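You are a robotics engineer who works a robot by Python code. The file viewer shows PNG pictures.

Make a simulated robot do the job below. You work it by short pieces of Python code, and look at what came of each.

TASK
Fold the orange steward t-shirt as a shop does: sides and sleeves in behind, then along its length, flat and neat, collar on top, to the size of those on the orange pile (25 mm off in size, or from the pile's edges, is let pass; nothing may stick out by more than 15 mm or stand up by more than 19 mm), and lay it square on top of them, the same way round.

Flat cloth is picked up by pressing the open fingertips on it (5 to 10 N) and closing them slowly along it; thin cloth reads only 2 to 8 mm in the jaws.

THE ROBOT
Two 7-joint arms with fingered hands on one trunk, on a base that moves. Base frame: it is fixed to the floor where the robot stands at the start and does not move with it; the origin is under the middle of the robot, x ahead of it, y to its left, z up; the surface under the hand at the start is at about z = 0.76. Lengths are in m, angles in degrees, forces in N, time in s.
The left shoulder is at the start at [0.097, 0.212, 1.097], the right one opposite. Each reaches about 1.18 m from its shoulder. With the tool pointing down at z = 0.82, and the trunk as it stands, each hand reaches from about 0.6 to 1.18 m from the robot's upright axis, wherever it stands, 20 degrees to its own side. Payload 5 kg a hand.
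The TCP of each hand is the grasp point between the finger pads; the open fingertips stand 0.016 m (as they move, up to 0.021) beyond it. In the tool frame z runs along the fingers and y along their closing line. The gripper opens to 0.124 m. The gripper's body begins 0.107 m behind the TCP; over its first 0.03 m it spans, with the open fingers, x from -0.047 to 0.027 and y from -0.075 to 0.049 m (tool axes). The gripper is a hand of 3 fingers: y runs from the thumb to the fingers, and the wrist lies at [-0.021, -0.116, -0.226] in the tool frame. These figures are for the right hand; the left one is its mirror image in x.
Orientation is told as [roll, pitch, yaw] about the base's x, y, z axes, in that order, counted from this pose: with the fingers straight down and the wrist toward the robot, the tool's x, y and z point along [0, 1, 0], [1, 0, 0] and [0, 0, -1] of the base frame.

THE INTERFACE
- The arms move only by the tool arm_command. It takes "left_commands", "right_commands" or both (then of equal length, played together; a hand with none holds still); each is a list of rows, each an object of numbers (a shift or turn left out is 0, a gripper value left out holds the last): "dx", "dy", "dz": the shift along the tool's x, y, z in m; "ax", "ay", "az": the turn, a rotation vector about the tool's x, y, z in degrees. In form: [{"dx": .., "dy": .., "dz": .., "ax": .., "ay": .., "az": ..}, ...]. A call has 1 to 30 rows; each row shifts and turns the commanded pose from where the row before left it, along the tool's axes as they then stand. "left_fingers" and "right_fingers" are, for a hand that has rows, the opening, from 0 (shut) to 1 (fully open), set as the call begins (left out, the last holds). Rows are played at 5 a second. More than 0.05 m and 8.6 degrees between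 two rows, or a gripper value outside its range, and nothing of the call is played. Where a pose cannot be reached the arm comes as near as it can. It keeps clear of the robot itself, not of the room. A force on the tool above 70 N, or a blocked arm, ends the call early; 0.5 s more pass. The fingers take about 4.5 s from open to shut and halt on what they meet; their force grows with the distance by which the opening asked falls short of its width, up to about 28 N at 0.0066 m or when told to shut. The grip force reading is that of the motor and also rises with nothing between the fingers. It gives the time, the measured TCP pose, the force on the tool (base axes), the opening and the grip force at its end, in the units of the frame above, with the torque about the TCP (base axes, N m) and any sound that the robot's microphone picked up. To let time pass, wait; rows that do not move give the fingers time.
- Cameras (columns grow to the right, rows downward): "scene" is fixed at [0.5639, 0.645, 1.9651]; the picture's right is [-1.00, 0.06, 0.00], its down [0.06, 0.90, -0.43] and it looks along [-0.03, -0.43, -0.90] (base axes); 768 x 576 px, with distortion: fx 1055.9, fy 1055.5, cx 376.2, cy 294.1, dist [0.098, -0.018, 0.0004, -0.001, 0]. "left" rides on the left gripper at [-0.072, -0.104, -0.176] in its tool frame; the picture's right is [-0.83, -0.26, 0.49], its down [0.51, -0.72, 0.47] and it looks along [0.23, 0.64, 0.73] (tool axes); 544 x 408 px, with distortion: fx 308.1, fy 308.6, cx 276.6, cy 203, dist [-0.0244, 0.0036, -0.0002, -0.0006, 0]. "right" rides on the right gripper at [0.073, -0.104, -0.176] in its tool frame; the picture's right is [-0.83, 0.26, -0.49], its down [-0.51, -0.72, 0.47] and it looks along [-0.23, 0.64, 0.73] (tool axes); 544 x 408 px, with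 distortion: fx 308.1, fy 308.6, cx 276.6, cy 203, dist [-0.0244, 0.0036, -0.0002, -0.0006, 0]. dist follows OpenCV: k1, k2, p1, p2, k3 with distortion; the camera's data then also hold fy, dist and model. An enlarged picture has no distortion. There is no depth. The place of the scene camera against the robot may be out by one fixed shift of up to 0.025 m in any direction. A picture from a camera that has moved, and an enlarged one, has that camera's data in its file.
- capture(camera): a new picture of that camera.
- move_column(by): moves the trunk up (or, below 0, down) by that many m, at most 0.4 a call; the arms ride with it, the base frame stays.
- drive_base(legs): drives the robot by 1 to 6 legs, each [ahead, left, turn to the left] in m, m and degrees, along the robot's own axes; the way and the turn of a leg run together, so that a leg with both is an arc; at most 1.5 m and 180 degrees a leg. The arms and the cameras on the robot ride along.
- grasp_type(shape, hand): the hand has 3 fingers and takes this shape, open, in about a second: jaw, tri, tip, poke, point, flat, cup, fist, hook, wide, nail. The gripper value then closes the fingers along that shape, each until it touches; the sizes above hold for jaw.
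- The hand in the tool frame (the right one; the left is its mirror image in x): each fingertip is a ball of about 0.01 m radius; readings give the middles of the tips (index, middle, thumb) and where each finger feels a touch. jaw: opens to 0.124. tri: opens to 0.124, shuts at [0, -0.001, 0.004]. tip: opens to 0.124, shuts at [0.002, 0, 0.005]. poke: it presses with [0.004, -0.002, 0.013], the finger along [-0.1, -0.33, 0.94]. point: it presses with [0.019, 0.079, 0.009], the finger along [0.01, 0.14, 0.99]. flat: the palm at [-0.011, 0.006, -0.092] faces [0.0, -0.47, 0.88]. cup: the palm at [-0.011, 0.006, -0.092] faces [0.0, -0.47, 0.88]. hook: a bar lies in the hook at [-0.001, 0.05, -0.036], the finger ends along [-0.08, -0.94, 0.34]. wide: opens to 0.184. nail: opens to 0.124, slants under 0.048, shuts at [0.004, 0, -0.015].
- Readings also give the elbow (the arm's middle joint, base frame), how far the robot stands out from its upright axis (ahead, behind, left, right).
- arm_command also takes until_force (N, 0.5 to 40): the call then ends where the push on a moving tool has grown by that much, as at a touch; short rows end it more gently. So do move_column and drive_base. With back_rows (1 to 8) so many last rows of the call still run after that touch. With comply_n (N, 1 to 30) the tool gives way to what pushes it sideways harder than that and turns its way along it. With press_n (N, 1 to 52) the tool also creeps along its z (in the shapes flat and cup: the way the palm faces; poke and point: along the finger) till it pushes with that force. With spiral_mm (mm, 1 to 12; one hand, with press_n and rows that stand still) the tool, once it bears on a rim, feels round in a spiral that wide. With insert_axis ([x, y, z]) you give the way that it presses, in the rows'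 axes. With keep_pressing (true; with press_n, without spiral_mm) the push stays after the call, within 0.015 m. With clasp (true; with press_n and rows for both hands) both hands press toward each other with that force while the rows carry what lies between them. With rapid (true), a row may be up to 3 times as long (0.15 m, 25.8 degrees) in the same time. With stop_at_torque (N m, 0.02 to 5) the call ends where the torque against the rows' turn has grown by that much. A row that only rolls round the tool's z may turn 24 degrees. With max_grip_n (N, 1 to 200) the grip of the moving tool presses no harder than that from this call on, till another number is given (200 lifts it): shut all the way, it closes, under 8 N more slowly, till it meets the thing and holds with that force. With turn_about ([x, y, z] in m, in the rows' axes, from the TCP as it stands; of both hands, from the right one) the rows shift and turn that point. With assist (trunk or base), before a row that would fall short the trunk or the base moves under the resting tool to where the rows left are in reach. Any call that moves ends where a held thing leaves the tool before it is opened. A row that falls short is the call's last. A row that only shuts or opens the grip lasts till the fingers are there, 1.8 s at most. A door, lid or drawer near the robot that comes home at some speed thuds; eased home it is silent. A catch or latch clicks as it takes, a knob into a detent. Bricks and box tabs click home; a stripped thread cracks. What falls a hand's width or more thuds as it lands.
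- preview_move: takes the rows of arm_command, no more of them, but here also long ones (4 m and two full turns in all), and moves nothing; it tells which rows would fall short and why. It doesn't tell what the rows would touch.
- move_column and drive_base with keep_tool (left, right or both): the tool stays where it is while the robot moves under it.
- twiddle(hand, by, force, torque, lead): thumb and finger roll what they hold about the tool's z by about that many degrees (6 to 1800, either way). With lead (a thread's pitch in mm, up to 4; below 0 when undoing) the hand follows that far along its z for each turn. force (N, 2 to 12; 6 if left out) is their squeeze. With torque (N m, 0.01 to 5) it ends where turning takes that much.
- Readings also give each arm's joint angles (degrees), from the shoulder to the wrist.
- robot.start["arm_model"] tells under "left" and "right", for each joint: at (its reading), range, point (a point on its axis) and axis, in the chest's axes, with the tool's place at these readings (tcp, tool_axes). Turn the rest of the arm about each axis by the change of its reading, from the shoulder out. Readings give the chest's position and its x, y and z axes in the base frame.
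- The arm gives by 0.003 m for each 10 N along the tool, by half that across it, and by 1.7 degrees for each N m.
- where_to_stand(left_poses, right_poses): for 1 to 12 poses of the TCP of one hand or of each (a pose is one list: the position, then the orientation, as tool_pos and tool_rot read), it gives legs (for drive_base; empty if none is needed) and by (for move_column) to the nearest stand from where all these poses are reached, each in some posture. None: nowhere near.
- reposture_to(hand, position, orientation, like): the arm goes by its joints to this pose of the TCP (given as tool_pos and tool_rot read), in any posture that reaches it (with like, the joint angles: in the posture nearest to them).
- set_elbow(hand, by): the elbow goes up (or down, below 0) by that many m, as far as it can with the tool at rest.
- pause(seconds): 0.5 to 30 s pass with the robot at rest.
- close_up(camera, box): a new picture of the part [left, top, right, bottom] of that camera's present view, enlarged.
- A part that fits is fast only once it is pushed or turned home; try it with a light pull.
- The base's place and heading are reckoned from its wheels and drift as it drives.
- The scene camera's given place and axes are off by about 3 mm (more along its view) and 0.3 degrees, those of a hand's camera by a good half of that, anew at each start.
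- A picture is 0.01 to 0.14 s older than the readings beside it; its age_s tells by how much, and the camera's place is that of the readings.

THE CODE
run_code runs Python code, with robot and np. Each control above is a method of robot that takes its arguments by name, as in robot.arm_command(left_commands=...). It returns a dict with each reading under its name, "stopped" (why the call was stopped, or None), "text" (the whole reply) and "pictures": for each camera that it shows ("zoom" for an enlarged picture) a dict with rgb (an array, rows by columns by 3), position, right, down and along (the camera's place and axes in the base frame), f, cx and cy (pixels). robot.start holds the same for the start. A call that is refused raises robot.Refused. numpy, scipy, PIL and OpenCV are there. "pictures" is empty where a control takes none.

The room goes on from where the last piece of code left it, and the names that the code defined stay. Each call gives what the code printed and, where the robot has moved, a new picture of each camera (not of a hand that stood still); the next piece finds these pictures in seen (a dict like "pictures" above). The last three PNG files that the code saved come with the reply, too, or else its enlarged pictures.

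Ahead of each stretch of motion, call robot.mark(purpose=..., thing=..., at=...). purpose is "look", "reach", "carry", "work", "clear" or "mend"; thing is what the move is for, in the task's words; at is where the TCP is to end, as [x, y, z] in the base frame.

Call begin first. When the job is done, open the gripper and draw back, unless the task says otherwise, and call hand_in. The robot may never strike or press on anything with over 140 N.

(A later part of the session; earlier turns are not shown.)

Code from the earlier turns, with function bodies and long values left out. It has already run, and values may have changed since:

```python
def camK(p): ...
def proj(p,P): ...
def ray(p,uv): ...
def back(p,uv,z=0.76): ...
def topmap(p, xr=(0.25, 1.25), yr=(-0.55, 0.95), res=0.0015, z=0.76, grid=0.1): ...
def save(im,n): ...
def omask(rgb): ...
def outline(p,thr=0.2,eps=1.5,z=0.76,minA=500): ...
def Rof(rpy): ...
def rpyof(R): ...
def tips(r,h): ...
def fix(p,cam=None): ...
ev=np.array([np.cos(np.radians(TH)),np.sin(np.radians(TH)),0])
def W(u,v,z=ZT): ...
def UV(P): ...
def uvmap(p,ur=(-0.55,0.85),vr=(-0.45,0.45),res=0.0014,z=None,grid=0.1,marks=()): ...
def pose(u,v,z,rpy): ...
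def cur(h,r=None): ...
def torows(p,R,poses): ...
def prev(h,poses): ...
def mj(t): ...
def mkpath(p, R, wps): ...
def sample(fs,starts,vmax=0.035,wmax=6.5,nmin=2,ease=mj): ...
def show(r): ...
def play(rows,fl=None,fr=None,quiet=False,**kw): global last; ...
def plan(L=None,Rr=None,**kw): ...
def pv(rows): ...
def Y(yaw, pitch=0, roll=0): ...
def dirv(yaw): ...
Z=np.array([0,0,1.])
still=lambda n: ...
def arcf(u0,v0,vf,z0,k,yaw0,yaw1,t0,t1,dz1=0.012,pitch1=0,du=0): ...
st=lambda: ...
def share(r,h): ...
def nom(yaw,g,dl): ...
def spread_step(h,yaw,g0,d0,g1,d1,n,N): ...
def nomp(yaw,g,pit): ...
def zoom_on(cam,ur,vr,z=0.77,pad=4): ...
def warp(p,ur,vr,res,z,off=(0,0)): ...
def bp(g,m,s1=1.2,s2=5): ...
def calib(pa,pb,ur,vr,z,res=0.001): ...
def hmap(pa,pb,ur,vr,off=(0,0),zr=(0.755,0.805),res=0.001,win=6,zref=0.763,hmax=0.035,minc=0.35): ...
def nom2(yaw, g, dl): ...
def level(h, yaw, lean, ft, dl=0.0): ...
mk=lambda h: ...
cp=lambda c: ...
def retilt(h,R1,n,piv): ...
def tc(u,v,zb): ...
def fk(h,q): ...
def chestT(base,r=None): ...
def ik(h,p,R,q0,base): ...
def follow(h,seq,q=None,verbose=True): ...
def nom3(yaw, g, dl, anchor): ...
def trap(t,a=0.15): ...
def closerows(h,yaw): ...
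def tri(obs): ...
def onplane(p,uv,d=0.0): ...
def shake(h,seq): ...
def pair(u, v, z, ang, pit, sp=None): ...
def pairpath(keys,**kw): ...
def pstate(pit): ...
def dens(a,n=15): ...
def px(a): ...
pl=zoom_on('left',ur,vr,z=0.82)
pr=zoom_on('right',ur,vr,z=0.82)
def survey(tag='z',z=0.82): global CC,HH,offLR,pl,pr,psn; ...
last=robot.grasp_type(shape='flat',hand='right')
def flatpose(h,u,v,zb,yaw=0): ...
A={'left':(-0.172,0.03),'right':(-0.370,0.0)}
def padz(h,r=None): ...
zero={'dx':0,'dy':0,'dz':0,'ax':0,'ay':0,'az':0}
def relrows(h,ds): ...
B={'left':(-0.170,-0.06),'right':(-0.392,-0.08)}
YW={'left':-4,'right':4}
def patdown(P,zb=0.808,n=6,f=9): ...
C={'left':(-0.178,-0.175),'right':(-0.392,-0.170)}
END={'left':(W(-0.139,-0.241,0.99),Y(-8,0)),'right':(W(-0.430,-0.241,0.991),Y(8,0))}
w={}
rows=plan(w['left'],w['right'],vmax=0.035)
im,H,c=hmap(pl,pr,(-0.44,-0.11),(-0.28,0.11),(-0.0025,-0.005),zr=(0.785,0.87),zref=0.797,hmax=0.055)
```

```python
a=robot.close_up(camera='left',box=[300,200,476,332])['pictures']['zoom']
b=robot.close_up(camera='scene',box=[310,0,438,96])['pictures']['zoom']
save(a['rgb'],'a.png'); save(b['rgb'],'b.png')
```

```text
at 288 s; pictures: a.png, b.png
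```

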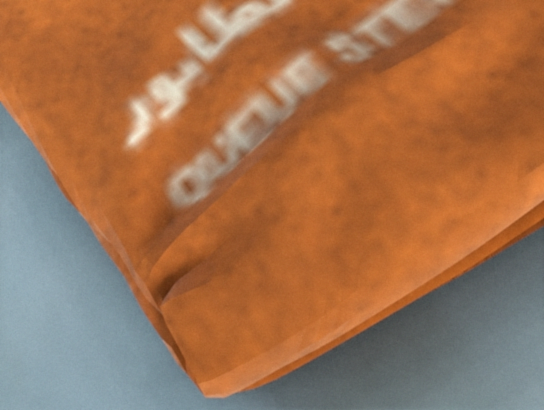

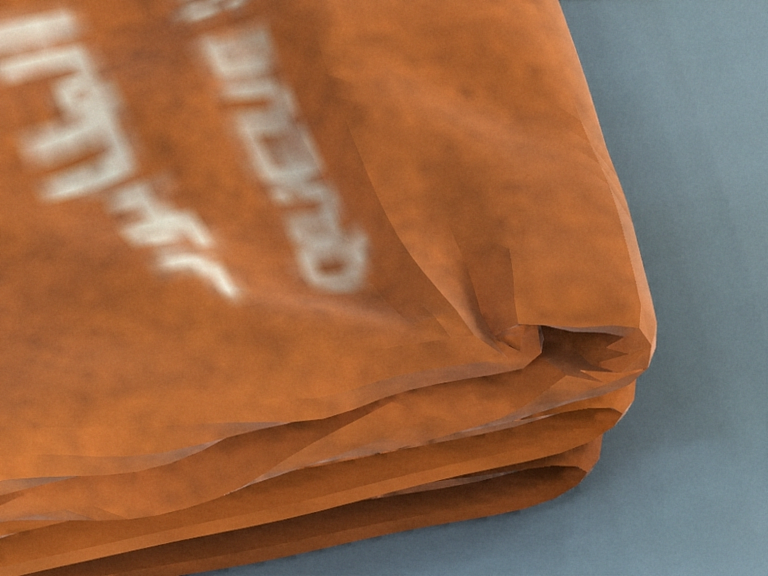

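```python
offS,cc=calib(pl,psn,(-0.275,-0.22),(-0.13,-0.06),0.8225); print(offS,cc)
ps2=robot.close_up(camera='scene',box=[260,0,436,132])['pictures']['zoom']
pl2=zoom_on('left',(-0.30,-0.13),(-0.28,-0.10),z=0.82)
im,H2,c2=hmap(pl2,ps2,(-0.30,-0.12),(-0.28,-0.08),offS,zr=(0.80,0.86),zref=0.797,hmax=0.055,win=4,res=0.001)
save(im,'h2.png')
im,H3,c3=hmap(pl,psn,(-0.32,-0.11),(-0.28,0.10),offS,zr=(0.79,0.86),zref=0.797,hmax=0.055,win=5,res=0.001)
save(im,'h3.png')
```

```text
(np.float64(0.0001918446570634842), np.float64(0.00014261494576931)) 0.69522756
at 288 s; pictures: h2.png, h3.png
```

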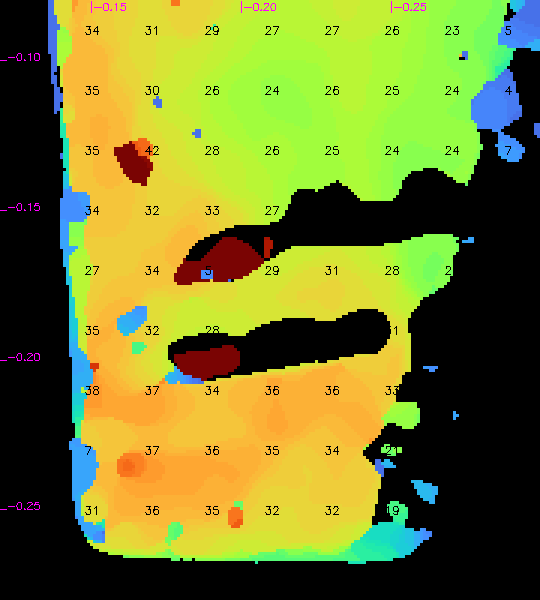

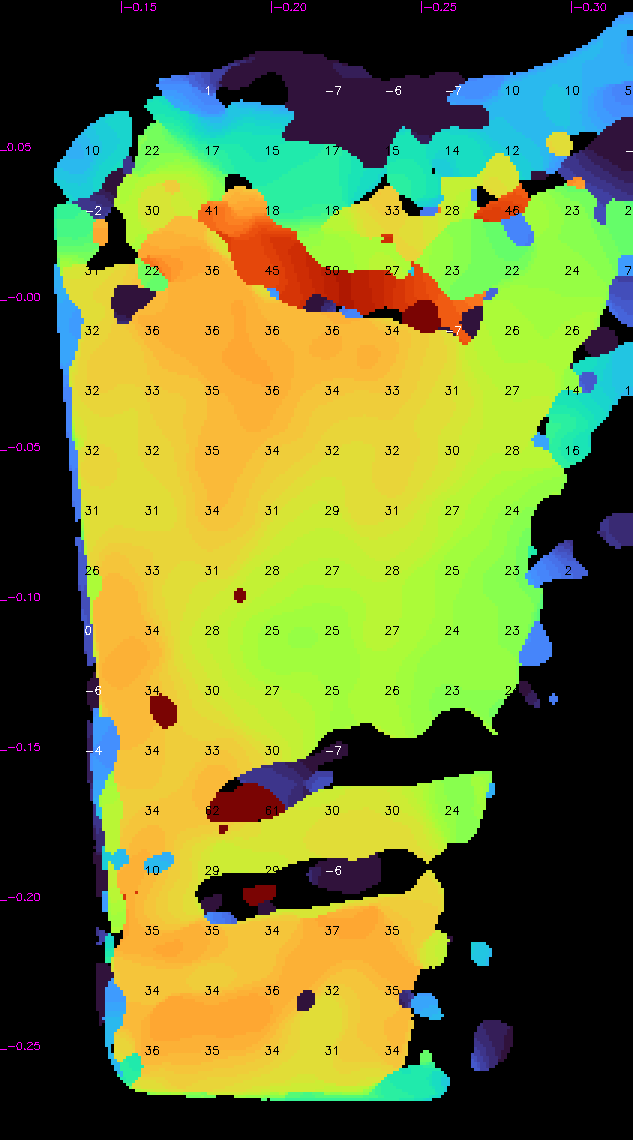

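```python
PIT=22
TIP={'left':np.array([[-0.0159,0.1191,-0.030],[0.015,0.1312,-0.0237],[-0.0515,0.0687,-0.058]]),'right':np.array([[0.0159,0.1191,-0.030],[-0.015,0.1312,-0.0237],[0.0515,0.0687,-0.058]])}
YW={'left':-7,'right':7}
def hop(P,first=False,zb=0.808,f=12,n=6):
    w={}
    for h in P:
        p,R=cur(h)
        w[h]=([] if first else [(p+Z*0.025,R),(p+Z*0.048,R)])+[flatpose(h,*P[h],0.862 if not first else 0.875,YW[h]),flatpose(h,*P[h],0.835,YW[h]),flatpose(h,*P[h],zb,YW[h])]
    rows=plan(w.get('left'),w.get('right'),vmax=0.035 if first else 0.026)
    if not pv(rows): return False
    h0='left' if 'left' in P else 'right'
    robot.mark(purpose="work",thing="orange t-shirt: pat the high spots flat",at=[float(x) for x in w[h0][-1][0]])
    play(rows,quiet=True)
    print(last['stopped'],[(h,last[h+'_contact_force']) for h in P])
    play({h:[dict(zero) for _ in range(n)] for h in P},press_n=f,quiet=True)
    for h in P: print('press',h,padz(h),last[h+'_contact_force'])
    return True
hop({'left':(-0.200,0.0),'right':(-0.384,0.052)},first=True)
```

```text
15 rows: every row is in reach
None [('left', [0.4, 0.6, 1.9]), ('right', [0.2, 0.0, 1.0])]
press left [[-0.2151, -0.0098, 0.808], [-0.1848, 0.0085, 0.8094], [-0.2431, -0.0717, 0.8117]] [2.8, 0.3, 9.8]
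press right [[-0.3695, 0.0415, 0.8052], [-0.3988, 0.0587, 0.8051], [-0.3414, -0.0199, 0.8101]] [2.8, 1.4, 10.5]
at 293 s; pictures: scene, right, left
```

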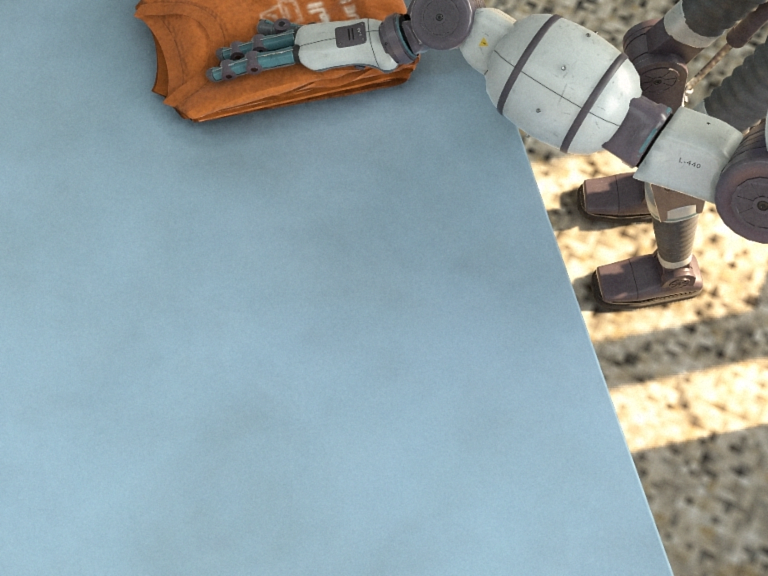

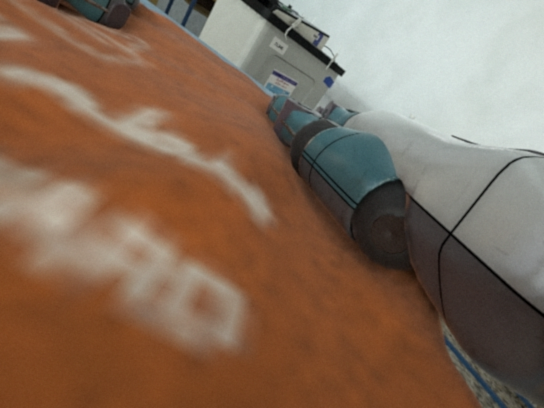

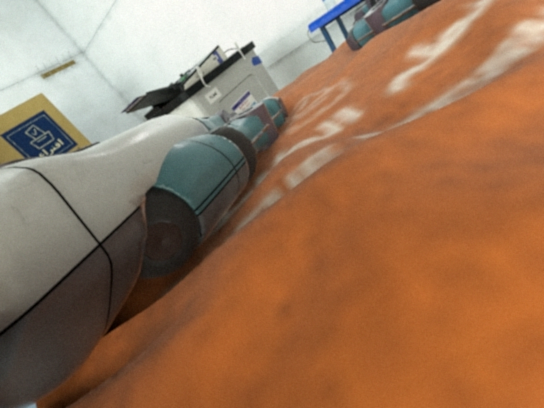

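```python
YW={'left':-3,'right':4}
ok=hop({'left':(-0.162,-0.098),'right':(-0.390,-0.110)})
YW={'left':-5,'right':8}
if ok: ok=hop({'left':(-0.168,-0.212),'right':(-0.350,-0.085)})
z=robot.close_up(camera='scene',box=[120,0,430,150])
```

```text
23 rows: every row is in reach
None [('left', [1.2, 0.5, 4.4]), ('right', [0.5, -0.4, 3.3])]
press left [[-0.1777, -0.1064, 0.8064], [-0.1475, -0.0906, 0.8052], [-0.2104, -0.1647, 0.8132]] [3.7, 1.2, 10.5]
press right [[-0.3752, -0.1198, 0.8072], [-0.4059, -0.1031, 0.8065], [-0.3442, -0.1783, 0.8118]] [3.1, 0.5, 9.7]
18 rows: every row is in reach
None [('left', [1.0, 0.1, 3.2]), ('right', [-0.9, -0.7, 6.1])]
press left [[-0.1837, -0.2217, 0.807], [-0.1536, -0.2058, 0.8041], [-0.2143, -0.2804, 0.8113]] [3.3, 0.6, 9.8]
press right [[-0.3356, -0.0952, 0.8075], [-0.3645, -0.0771, 0.807], [-0.3084, -0.1559, 0.8133]] [2.8, 0.3, 12.5]
at 309 s; pictures: scene, right, left, 423_zoom.png
```

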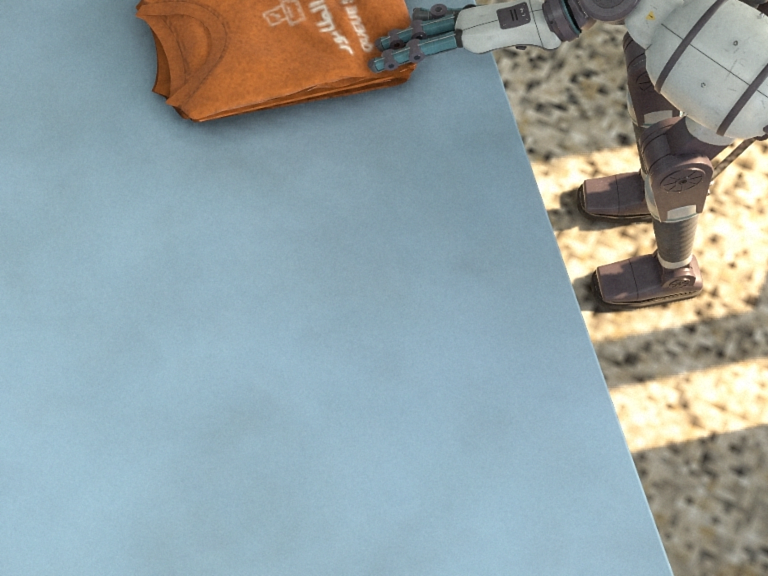

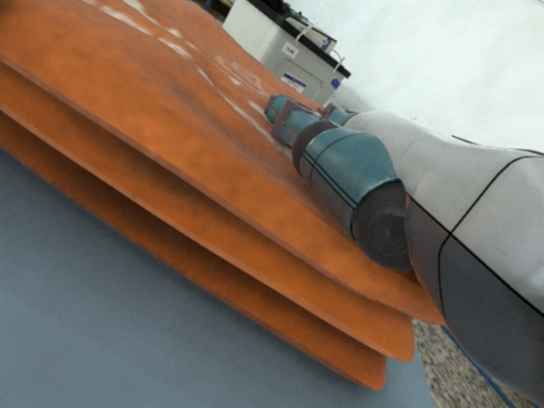

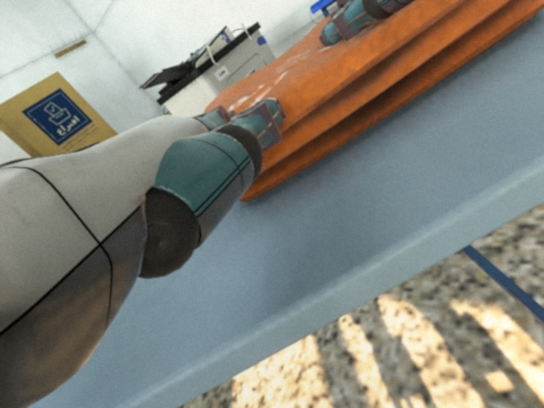

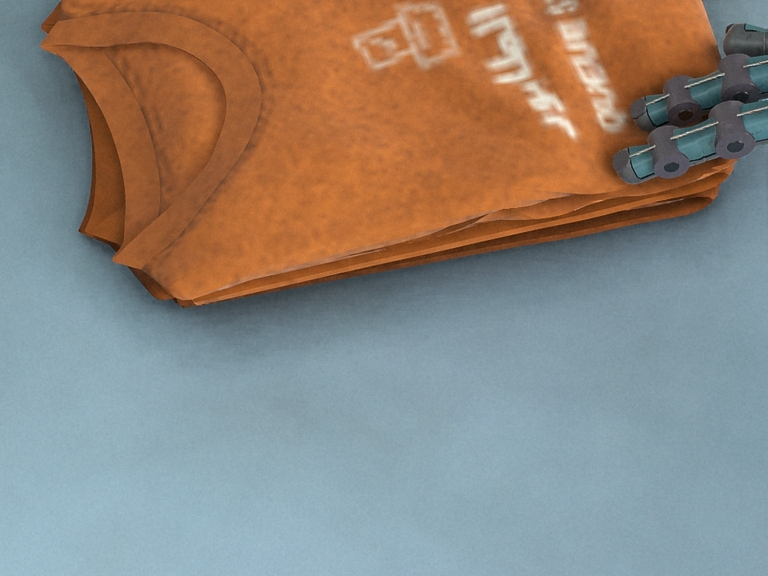

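```python
p,R=cur('left'); PLx=(-0.222,-0.205)
wl=[(p+Z*0.025,R),(p+Z*0.046,R),flatpose('left',*PLx,0.86,-8),flatpose('left',*PLx,0.835,-8),flatpose('left',*PLx,0.809,-8)]
p,R=cur('right')
wr=[(p+Z*0.03,R),(p+Z*0.075,R),END['right']]
rows=plan(wl,wr,vmax=0.03)
if pv(rows):
    robot.mark(purpose="work",thing="orange t-shirt: pat the ridge by the fold flat",at=[float(x) for x in wl[-1][0]])
    play(rows)
    play({'left':[dict(zero) for _ in range(6)]},press_n=11)
    print(padz('left'))
    p,R=cur('left')
    rows=plan([(p+Z*0.03,R),(p+Z*0.075,R),END['left']],None,vmax=0.035)
    if pv(rows):
        robot.mark(purpose="clear",thing="orange t-shirt on the pile",at=[float(x) for x in END['left'][0]])
        play(rows)
survey()
im,H,c=hmap(pl,pr,(-0.44,-0.11),(-0.28,0.11),(-0.0025,-0.005),zr=(0.785,0.87),zref=0.797,hmax=0.055)
save(im,'h1.png')
im,H3,c3=hmap(pl,psn,(-0.32,-0.11),(-0.28,0.10),offS,zr=(0.79,0.86),zref=0.797,hmax=0.055,win=5,res=0.001)
save(im,'h3.png')
```

```text
14 rows: every row is in reach
left uv [-0.2061 -0.3099] z 0.7444 rot [0.0, -21.1, 1.6] F [1.5, 0.7, 4.7] w 0.0 g 0.1 q [3.2, 24.6, -39.5, 124.1, -37.4, -60.3, 58.1]
right uv [-0.429  -0.2329] z 0.9864 rot [-0.1, 2.4, 17.8] F [0.0, 0.1, 0.2] w 0.119 g 0.1 q [101.4, 58.7, -100.0, 129.9, 46.8, -62.5, 64.3]
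t 312.9 stopped None
left uv [-0.206  -0.3087] z 0.7426 rot [0.0, -22.0, 1.6] F [3.0, 0.6, 10.4] w 0.119 g 0.0 q [2.9, 24.5, -39.4, 123.6, -38.8, -59.2, 58.9]
right uv [-0.4289 -0.233 ] z 0.9861 rot [-0.1, 2.4, 17.8] F [0.1, 0.1, 0.3] w 0.119 g 0.1 q [101.4, 58.6, -100.0, 129.8, 46.8, -62.5, 64.4]
t 314.6 stopped None
[[-0.2355, -0.2136, 0.8068], [-0.2068, -0.1947, 0.8055], [-0.2624, -0.2731, 0.8128]]
12 rows: every row is in reach
left uv [-0.1398 -0.2359] z 0.983 rot [-0.1, 1.8, 1.0] F [0.2, 0.2, -0.2] w 0.119 g 0.1 q [30.9, 20.2, -19.7, 138.3, 10.3, -111.0, 31.0]
right uv [-0.4288 -0.2327] z 0.9863 rot [-0.1, 2.4, 17.8] F [0.3, 0.0, 0.4] w 0.119 g 0.0 q [101.5, 58.7, -100.0, 129.9, 46.8, -62.5, 64.4]
t 317.6 stopped None
at 318 s; pictures: scene, right, left, z1.png, h1.png, h3.png
```

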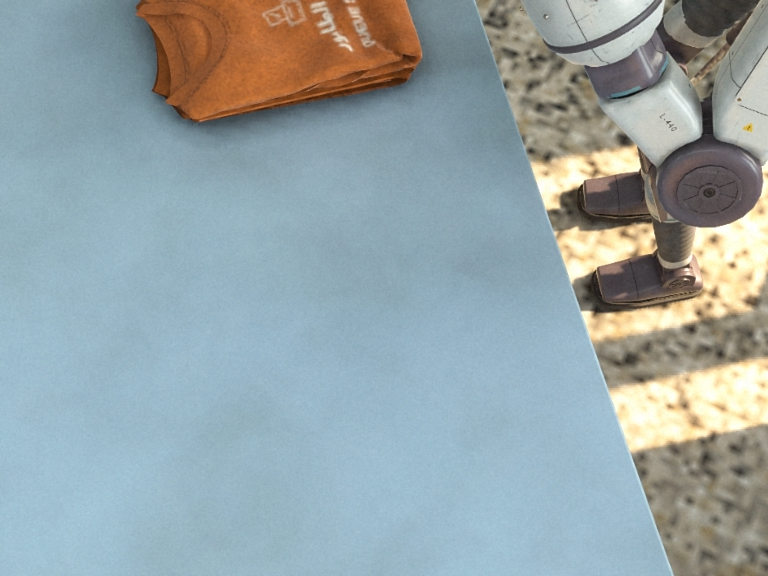

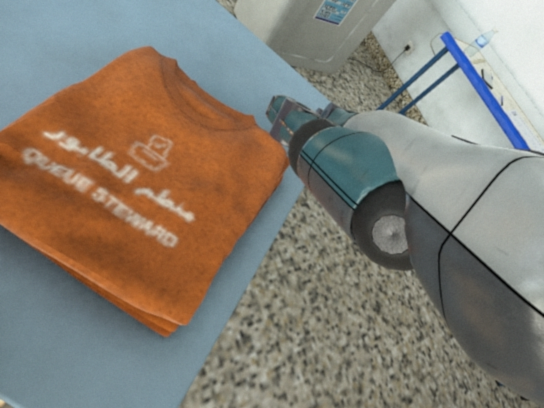

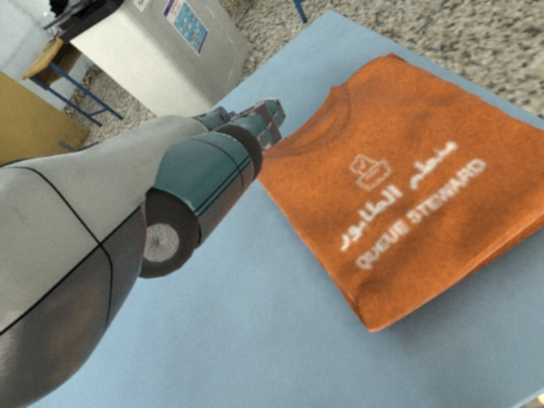

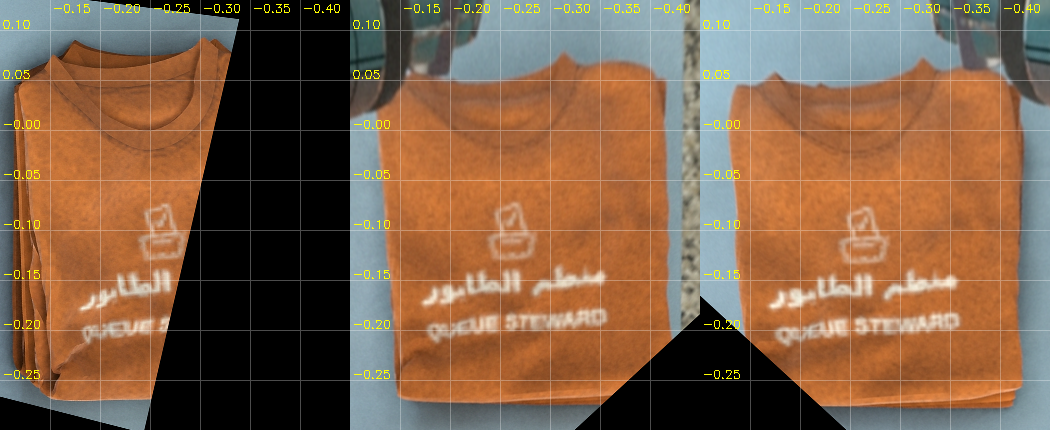

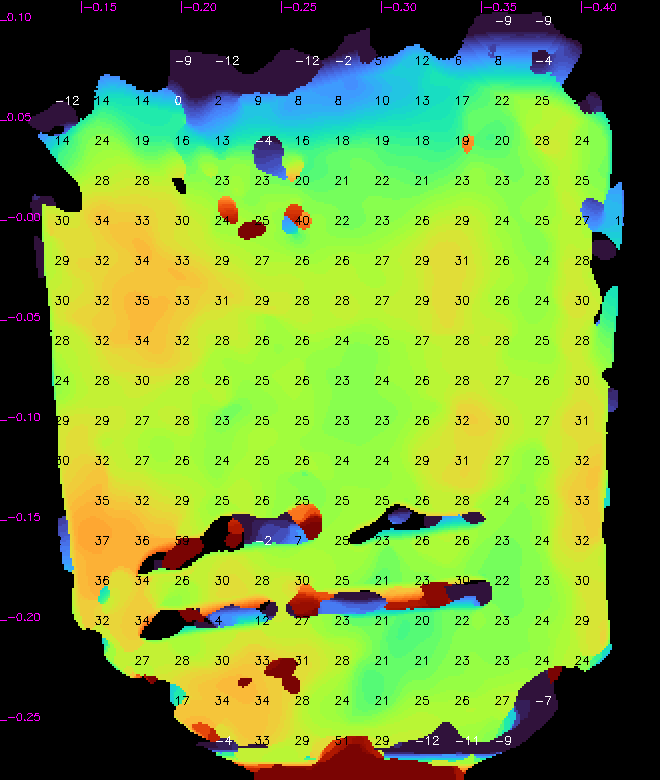

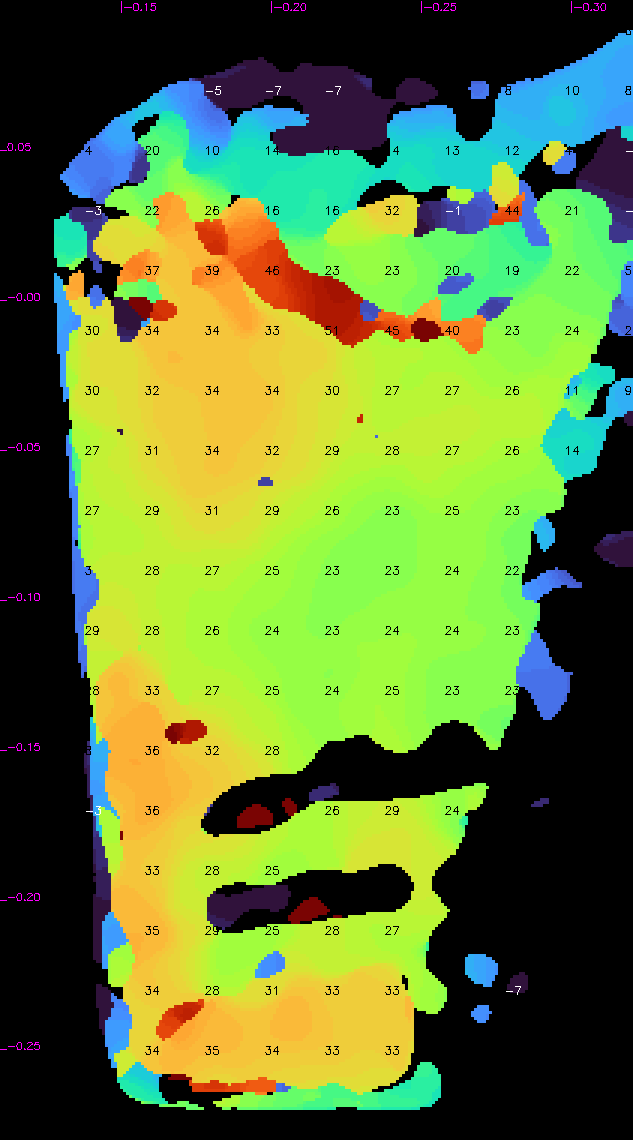

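```python
a=robot.close_up(camera='right',box=[0,30,320,350])['pictures']['zoom']
b=robot.close_up(camera='left',box=[240,40,544,345])['pictures']['zoom']
s=robot.close_up(camera='scene',box=[120,0,440,150])['pictures']['zoom']
save(a['rgb'],'a.png'); save(b['rgb'],'b.png'); save(s['rgb'],'s.png')
Hv=H[(c>0.6)]; Hv=Hv[(Hv>0.01)&(Hv<0.045)]
print(np.round(np.percentile(Hv,[5,25,50,75,95,99])*1000,1))
for h in('left','right'): print(h,padz(h))
```

```text
[17. 24. 26. 29. 34. 36.]
left [[-0.1737, -0.1206, 0.9994], [-0.1441, -0.1036, 0.9931], [-0.2006, -0.1725, 1.0292]]
right [[-0.3952, -0.1166, 1.0011], [-0.4242, -0.1005, 0.9949], [-0.3675, -0.1695, 1.0313]]
at 318 s; pictures: a.png, b.png, s.png
```

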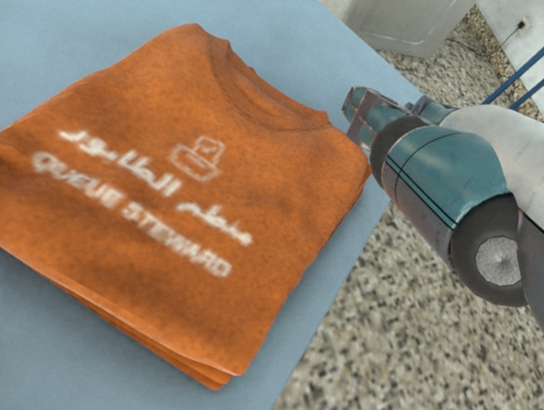

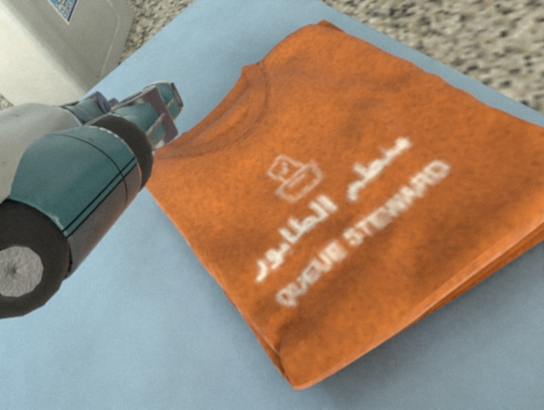

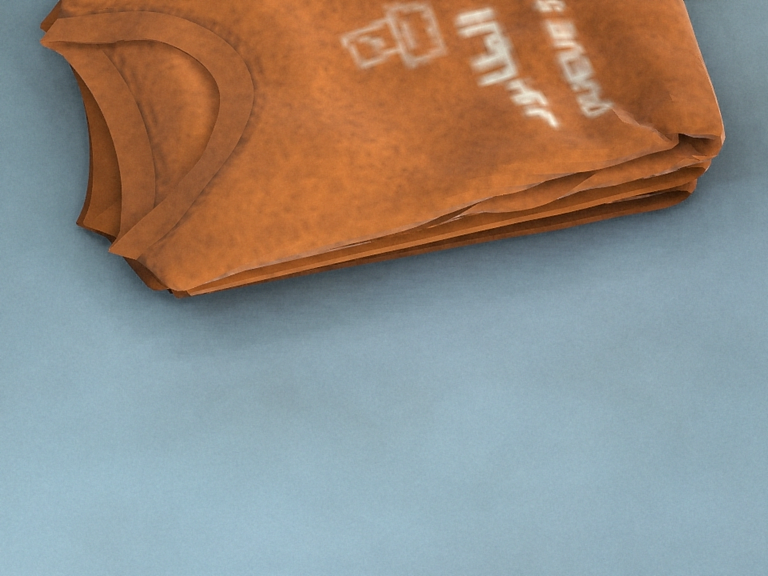

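Request:
hand_in()

```text
Handed in.
```

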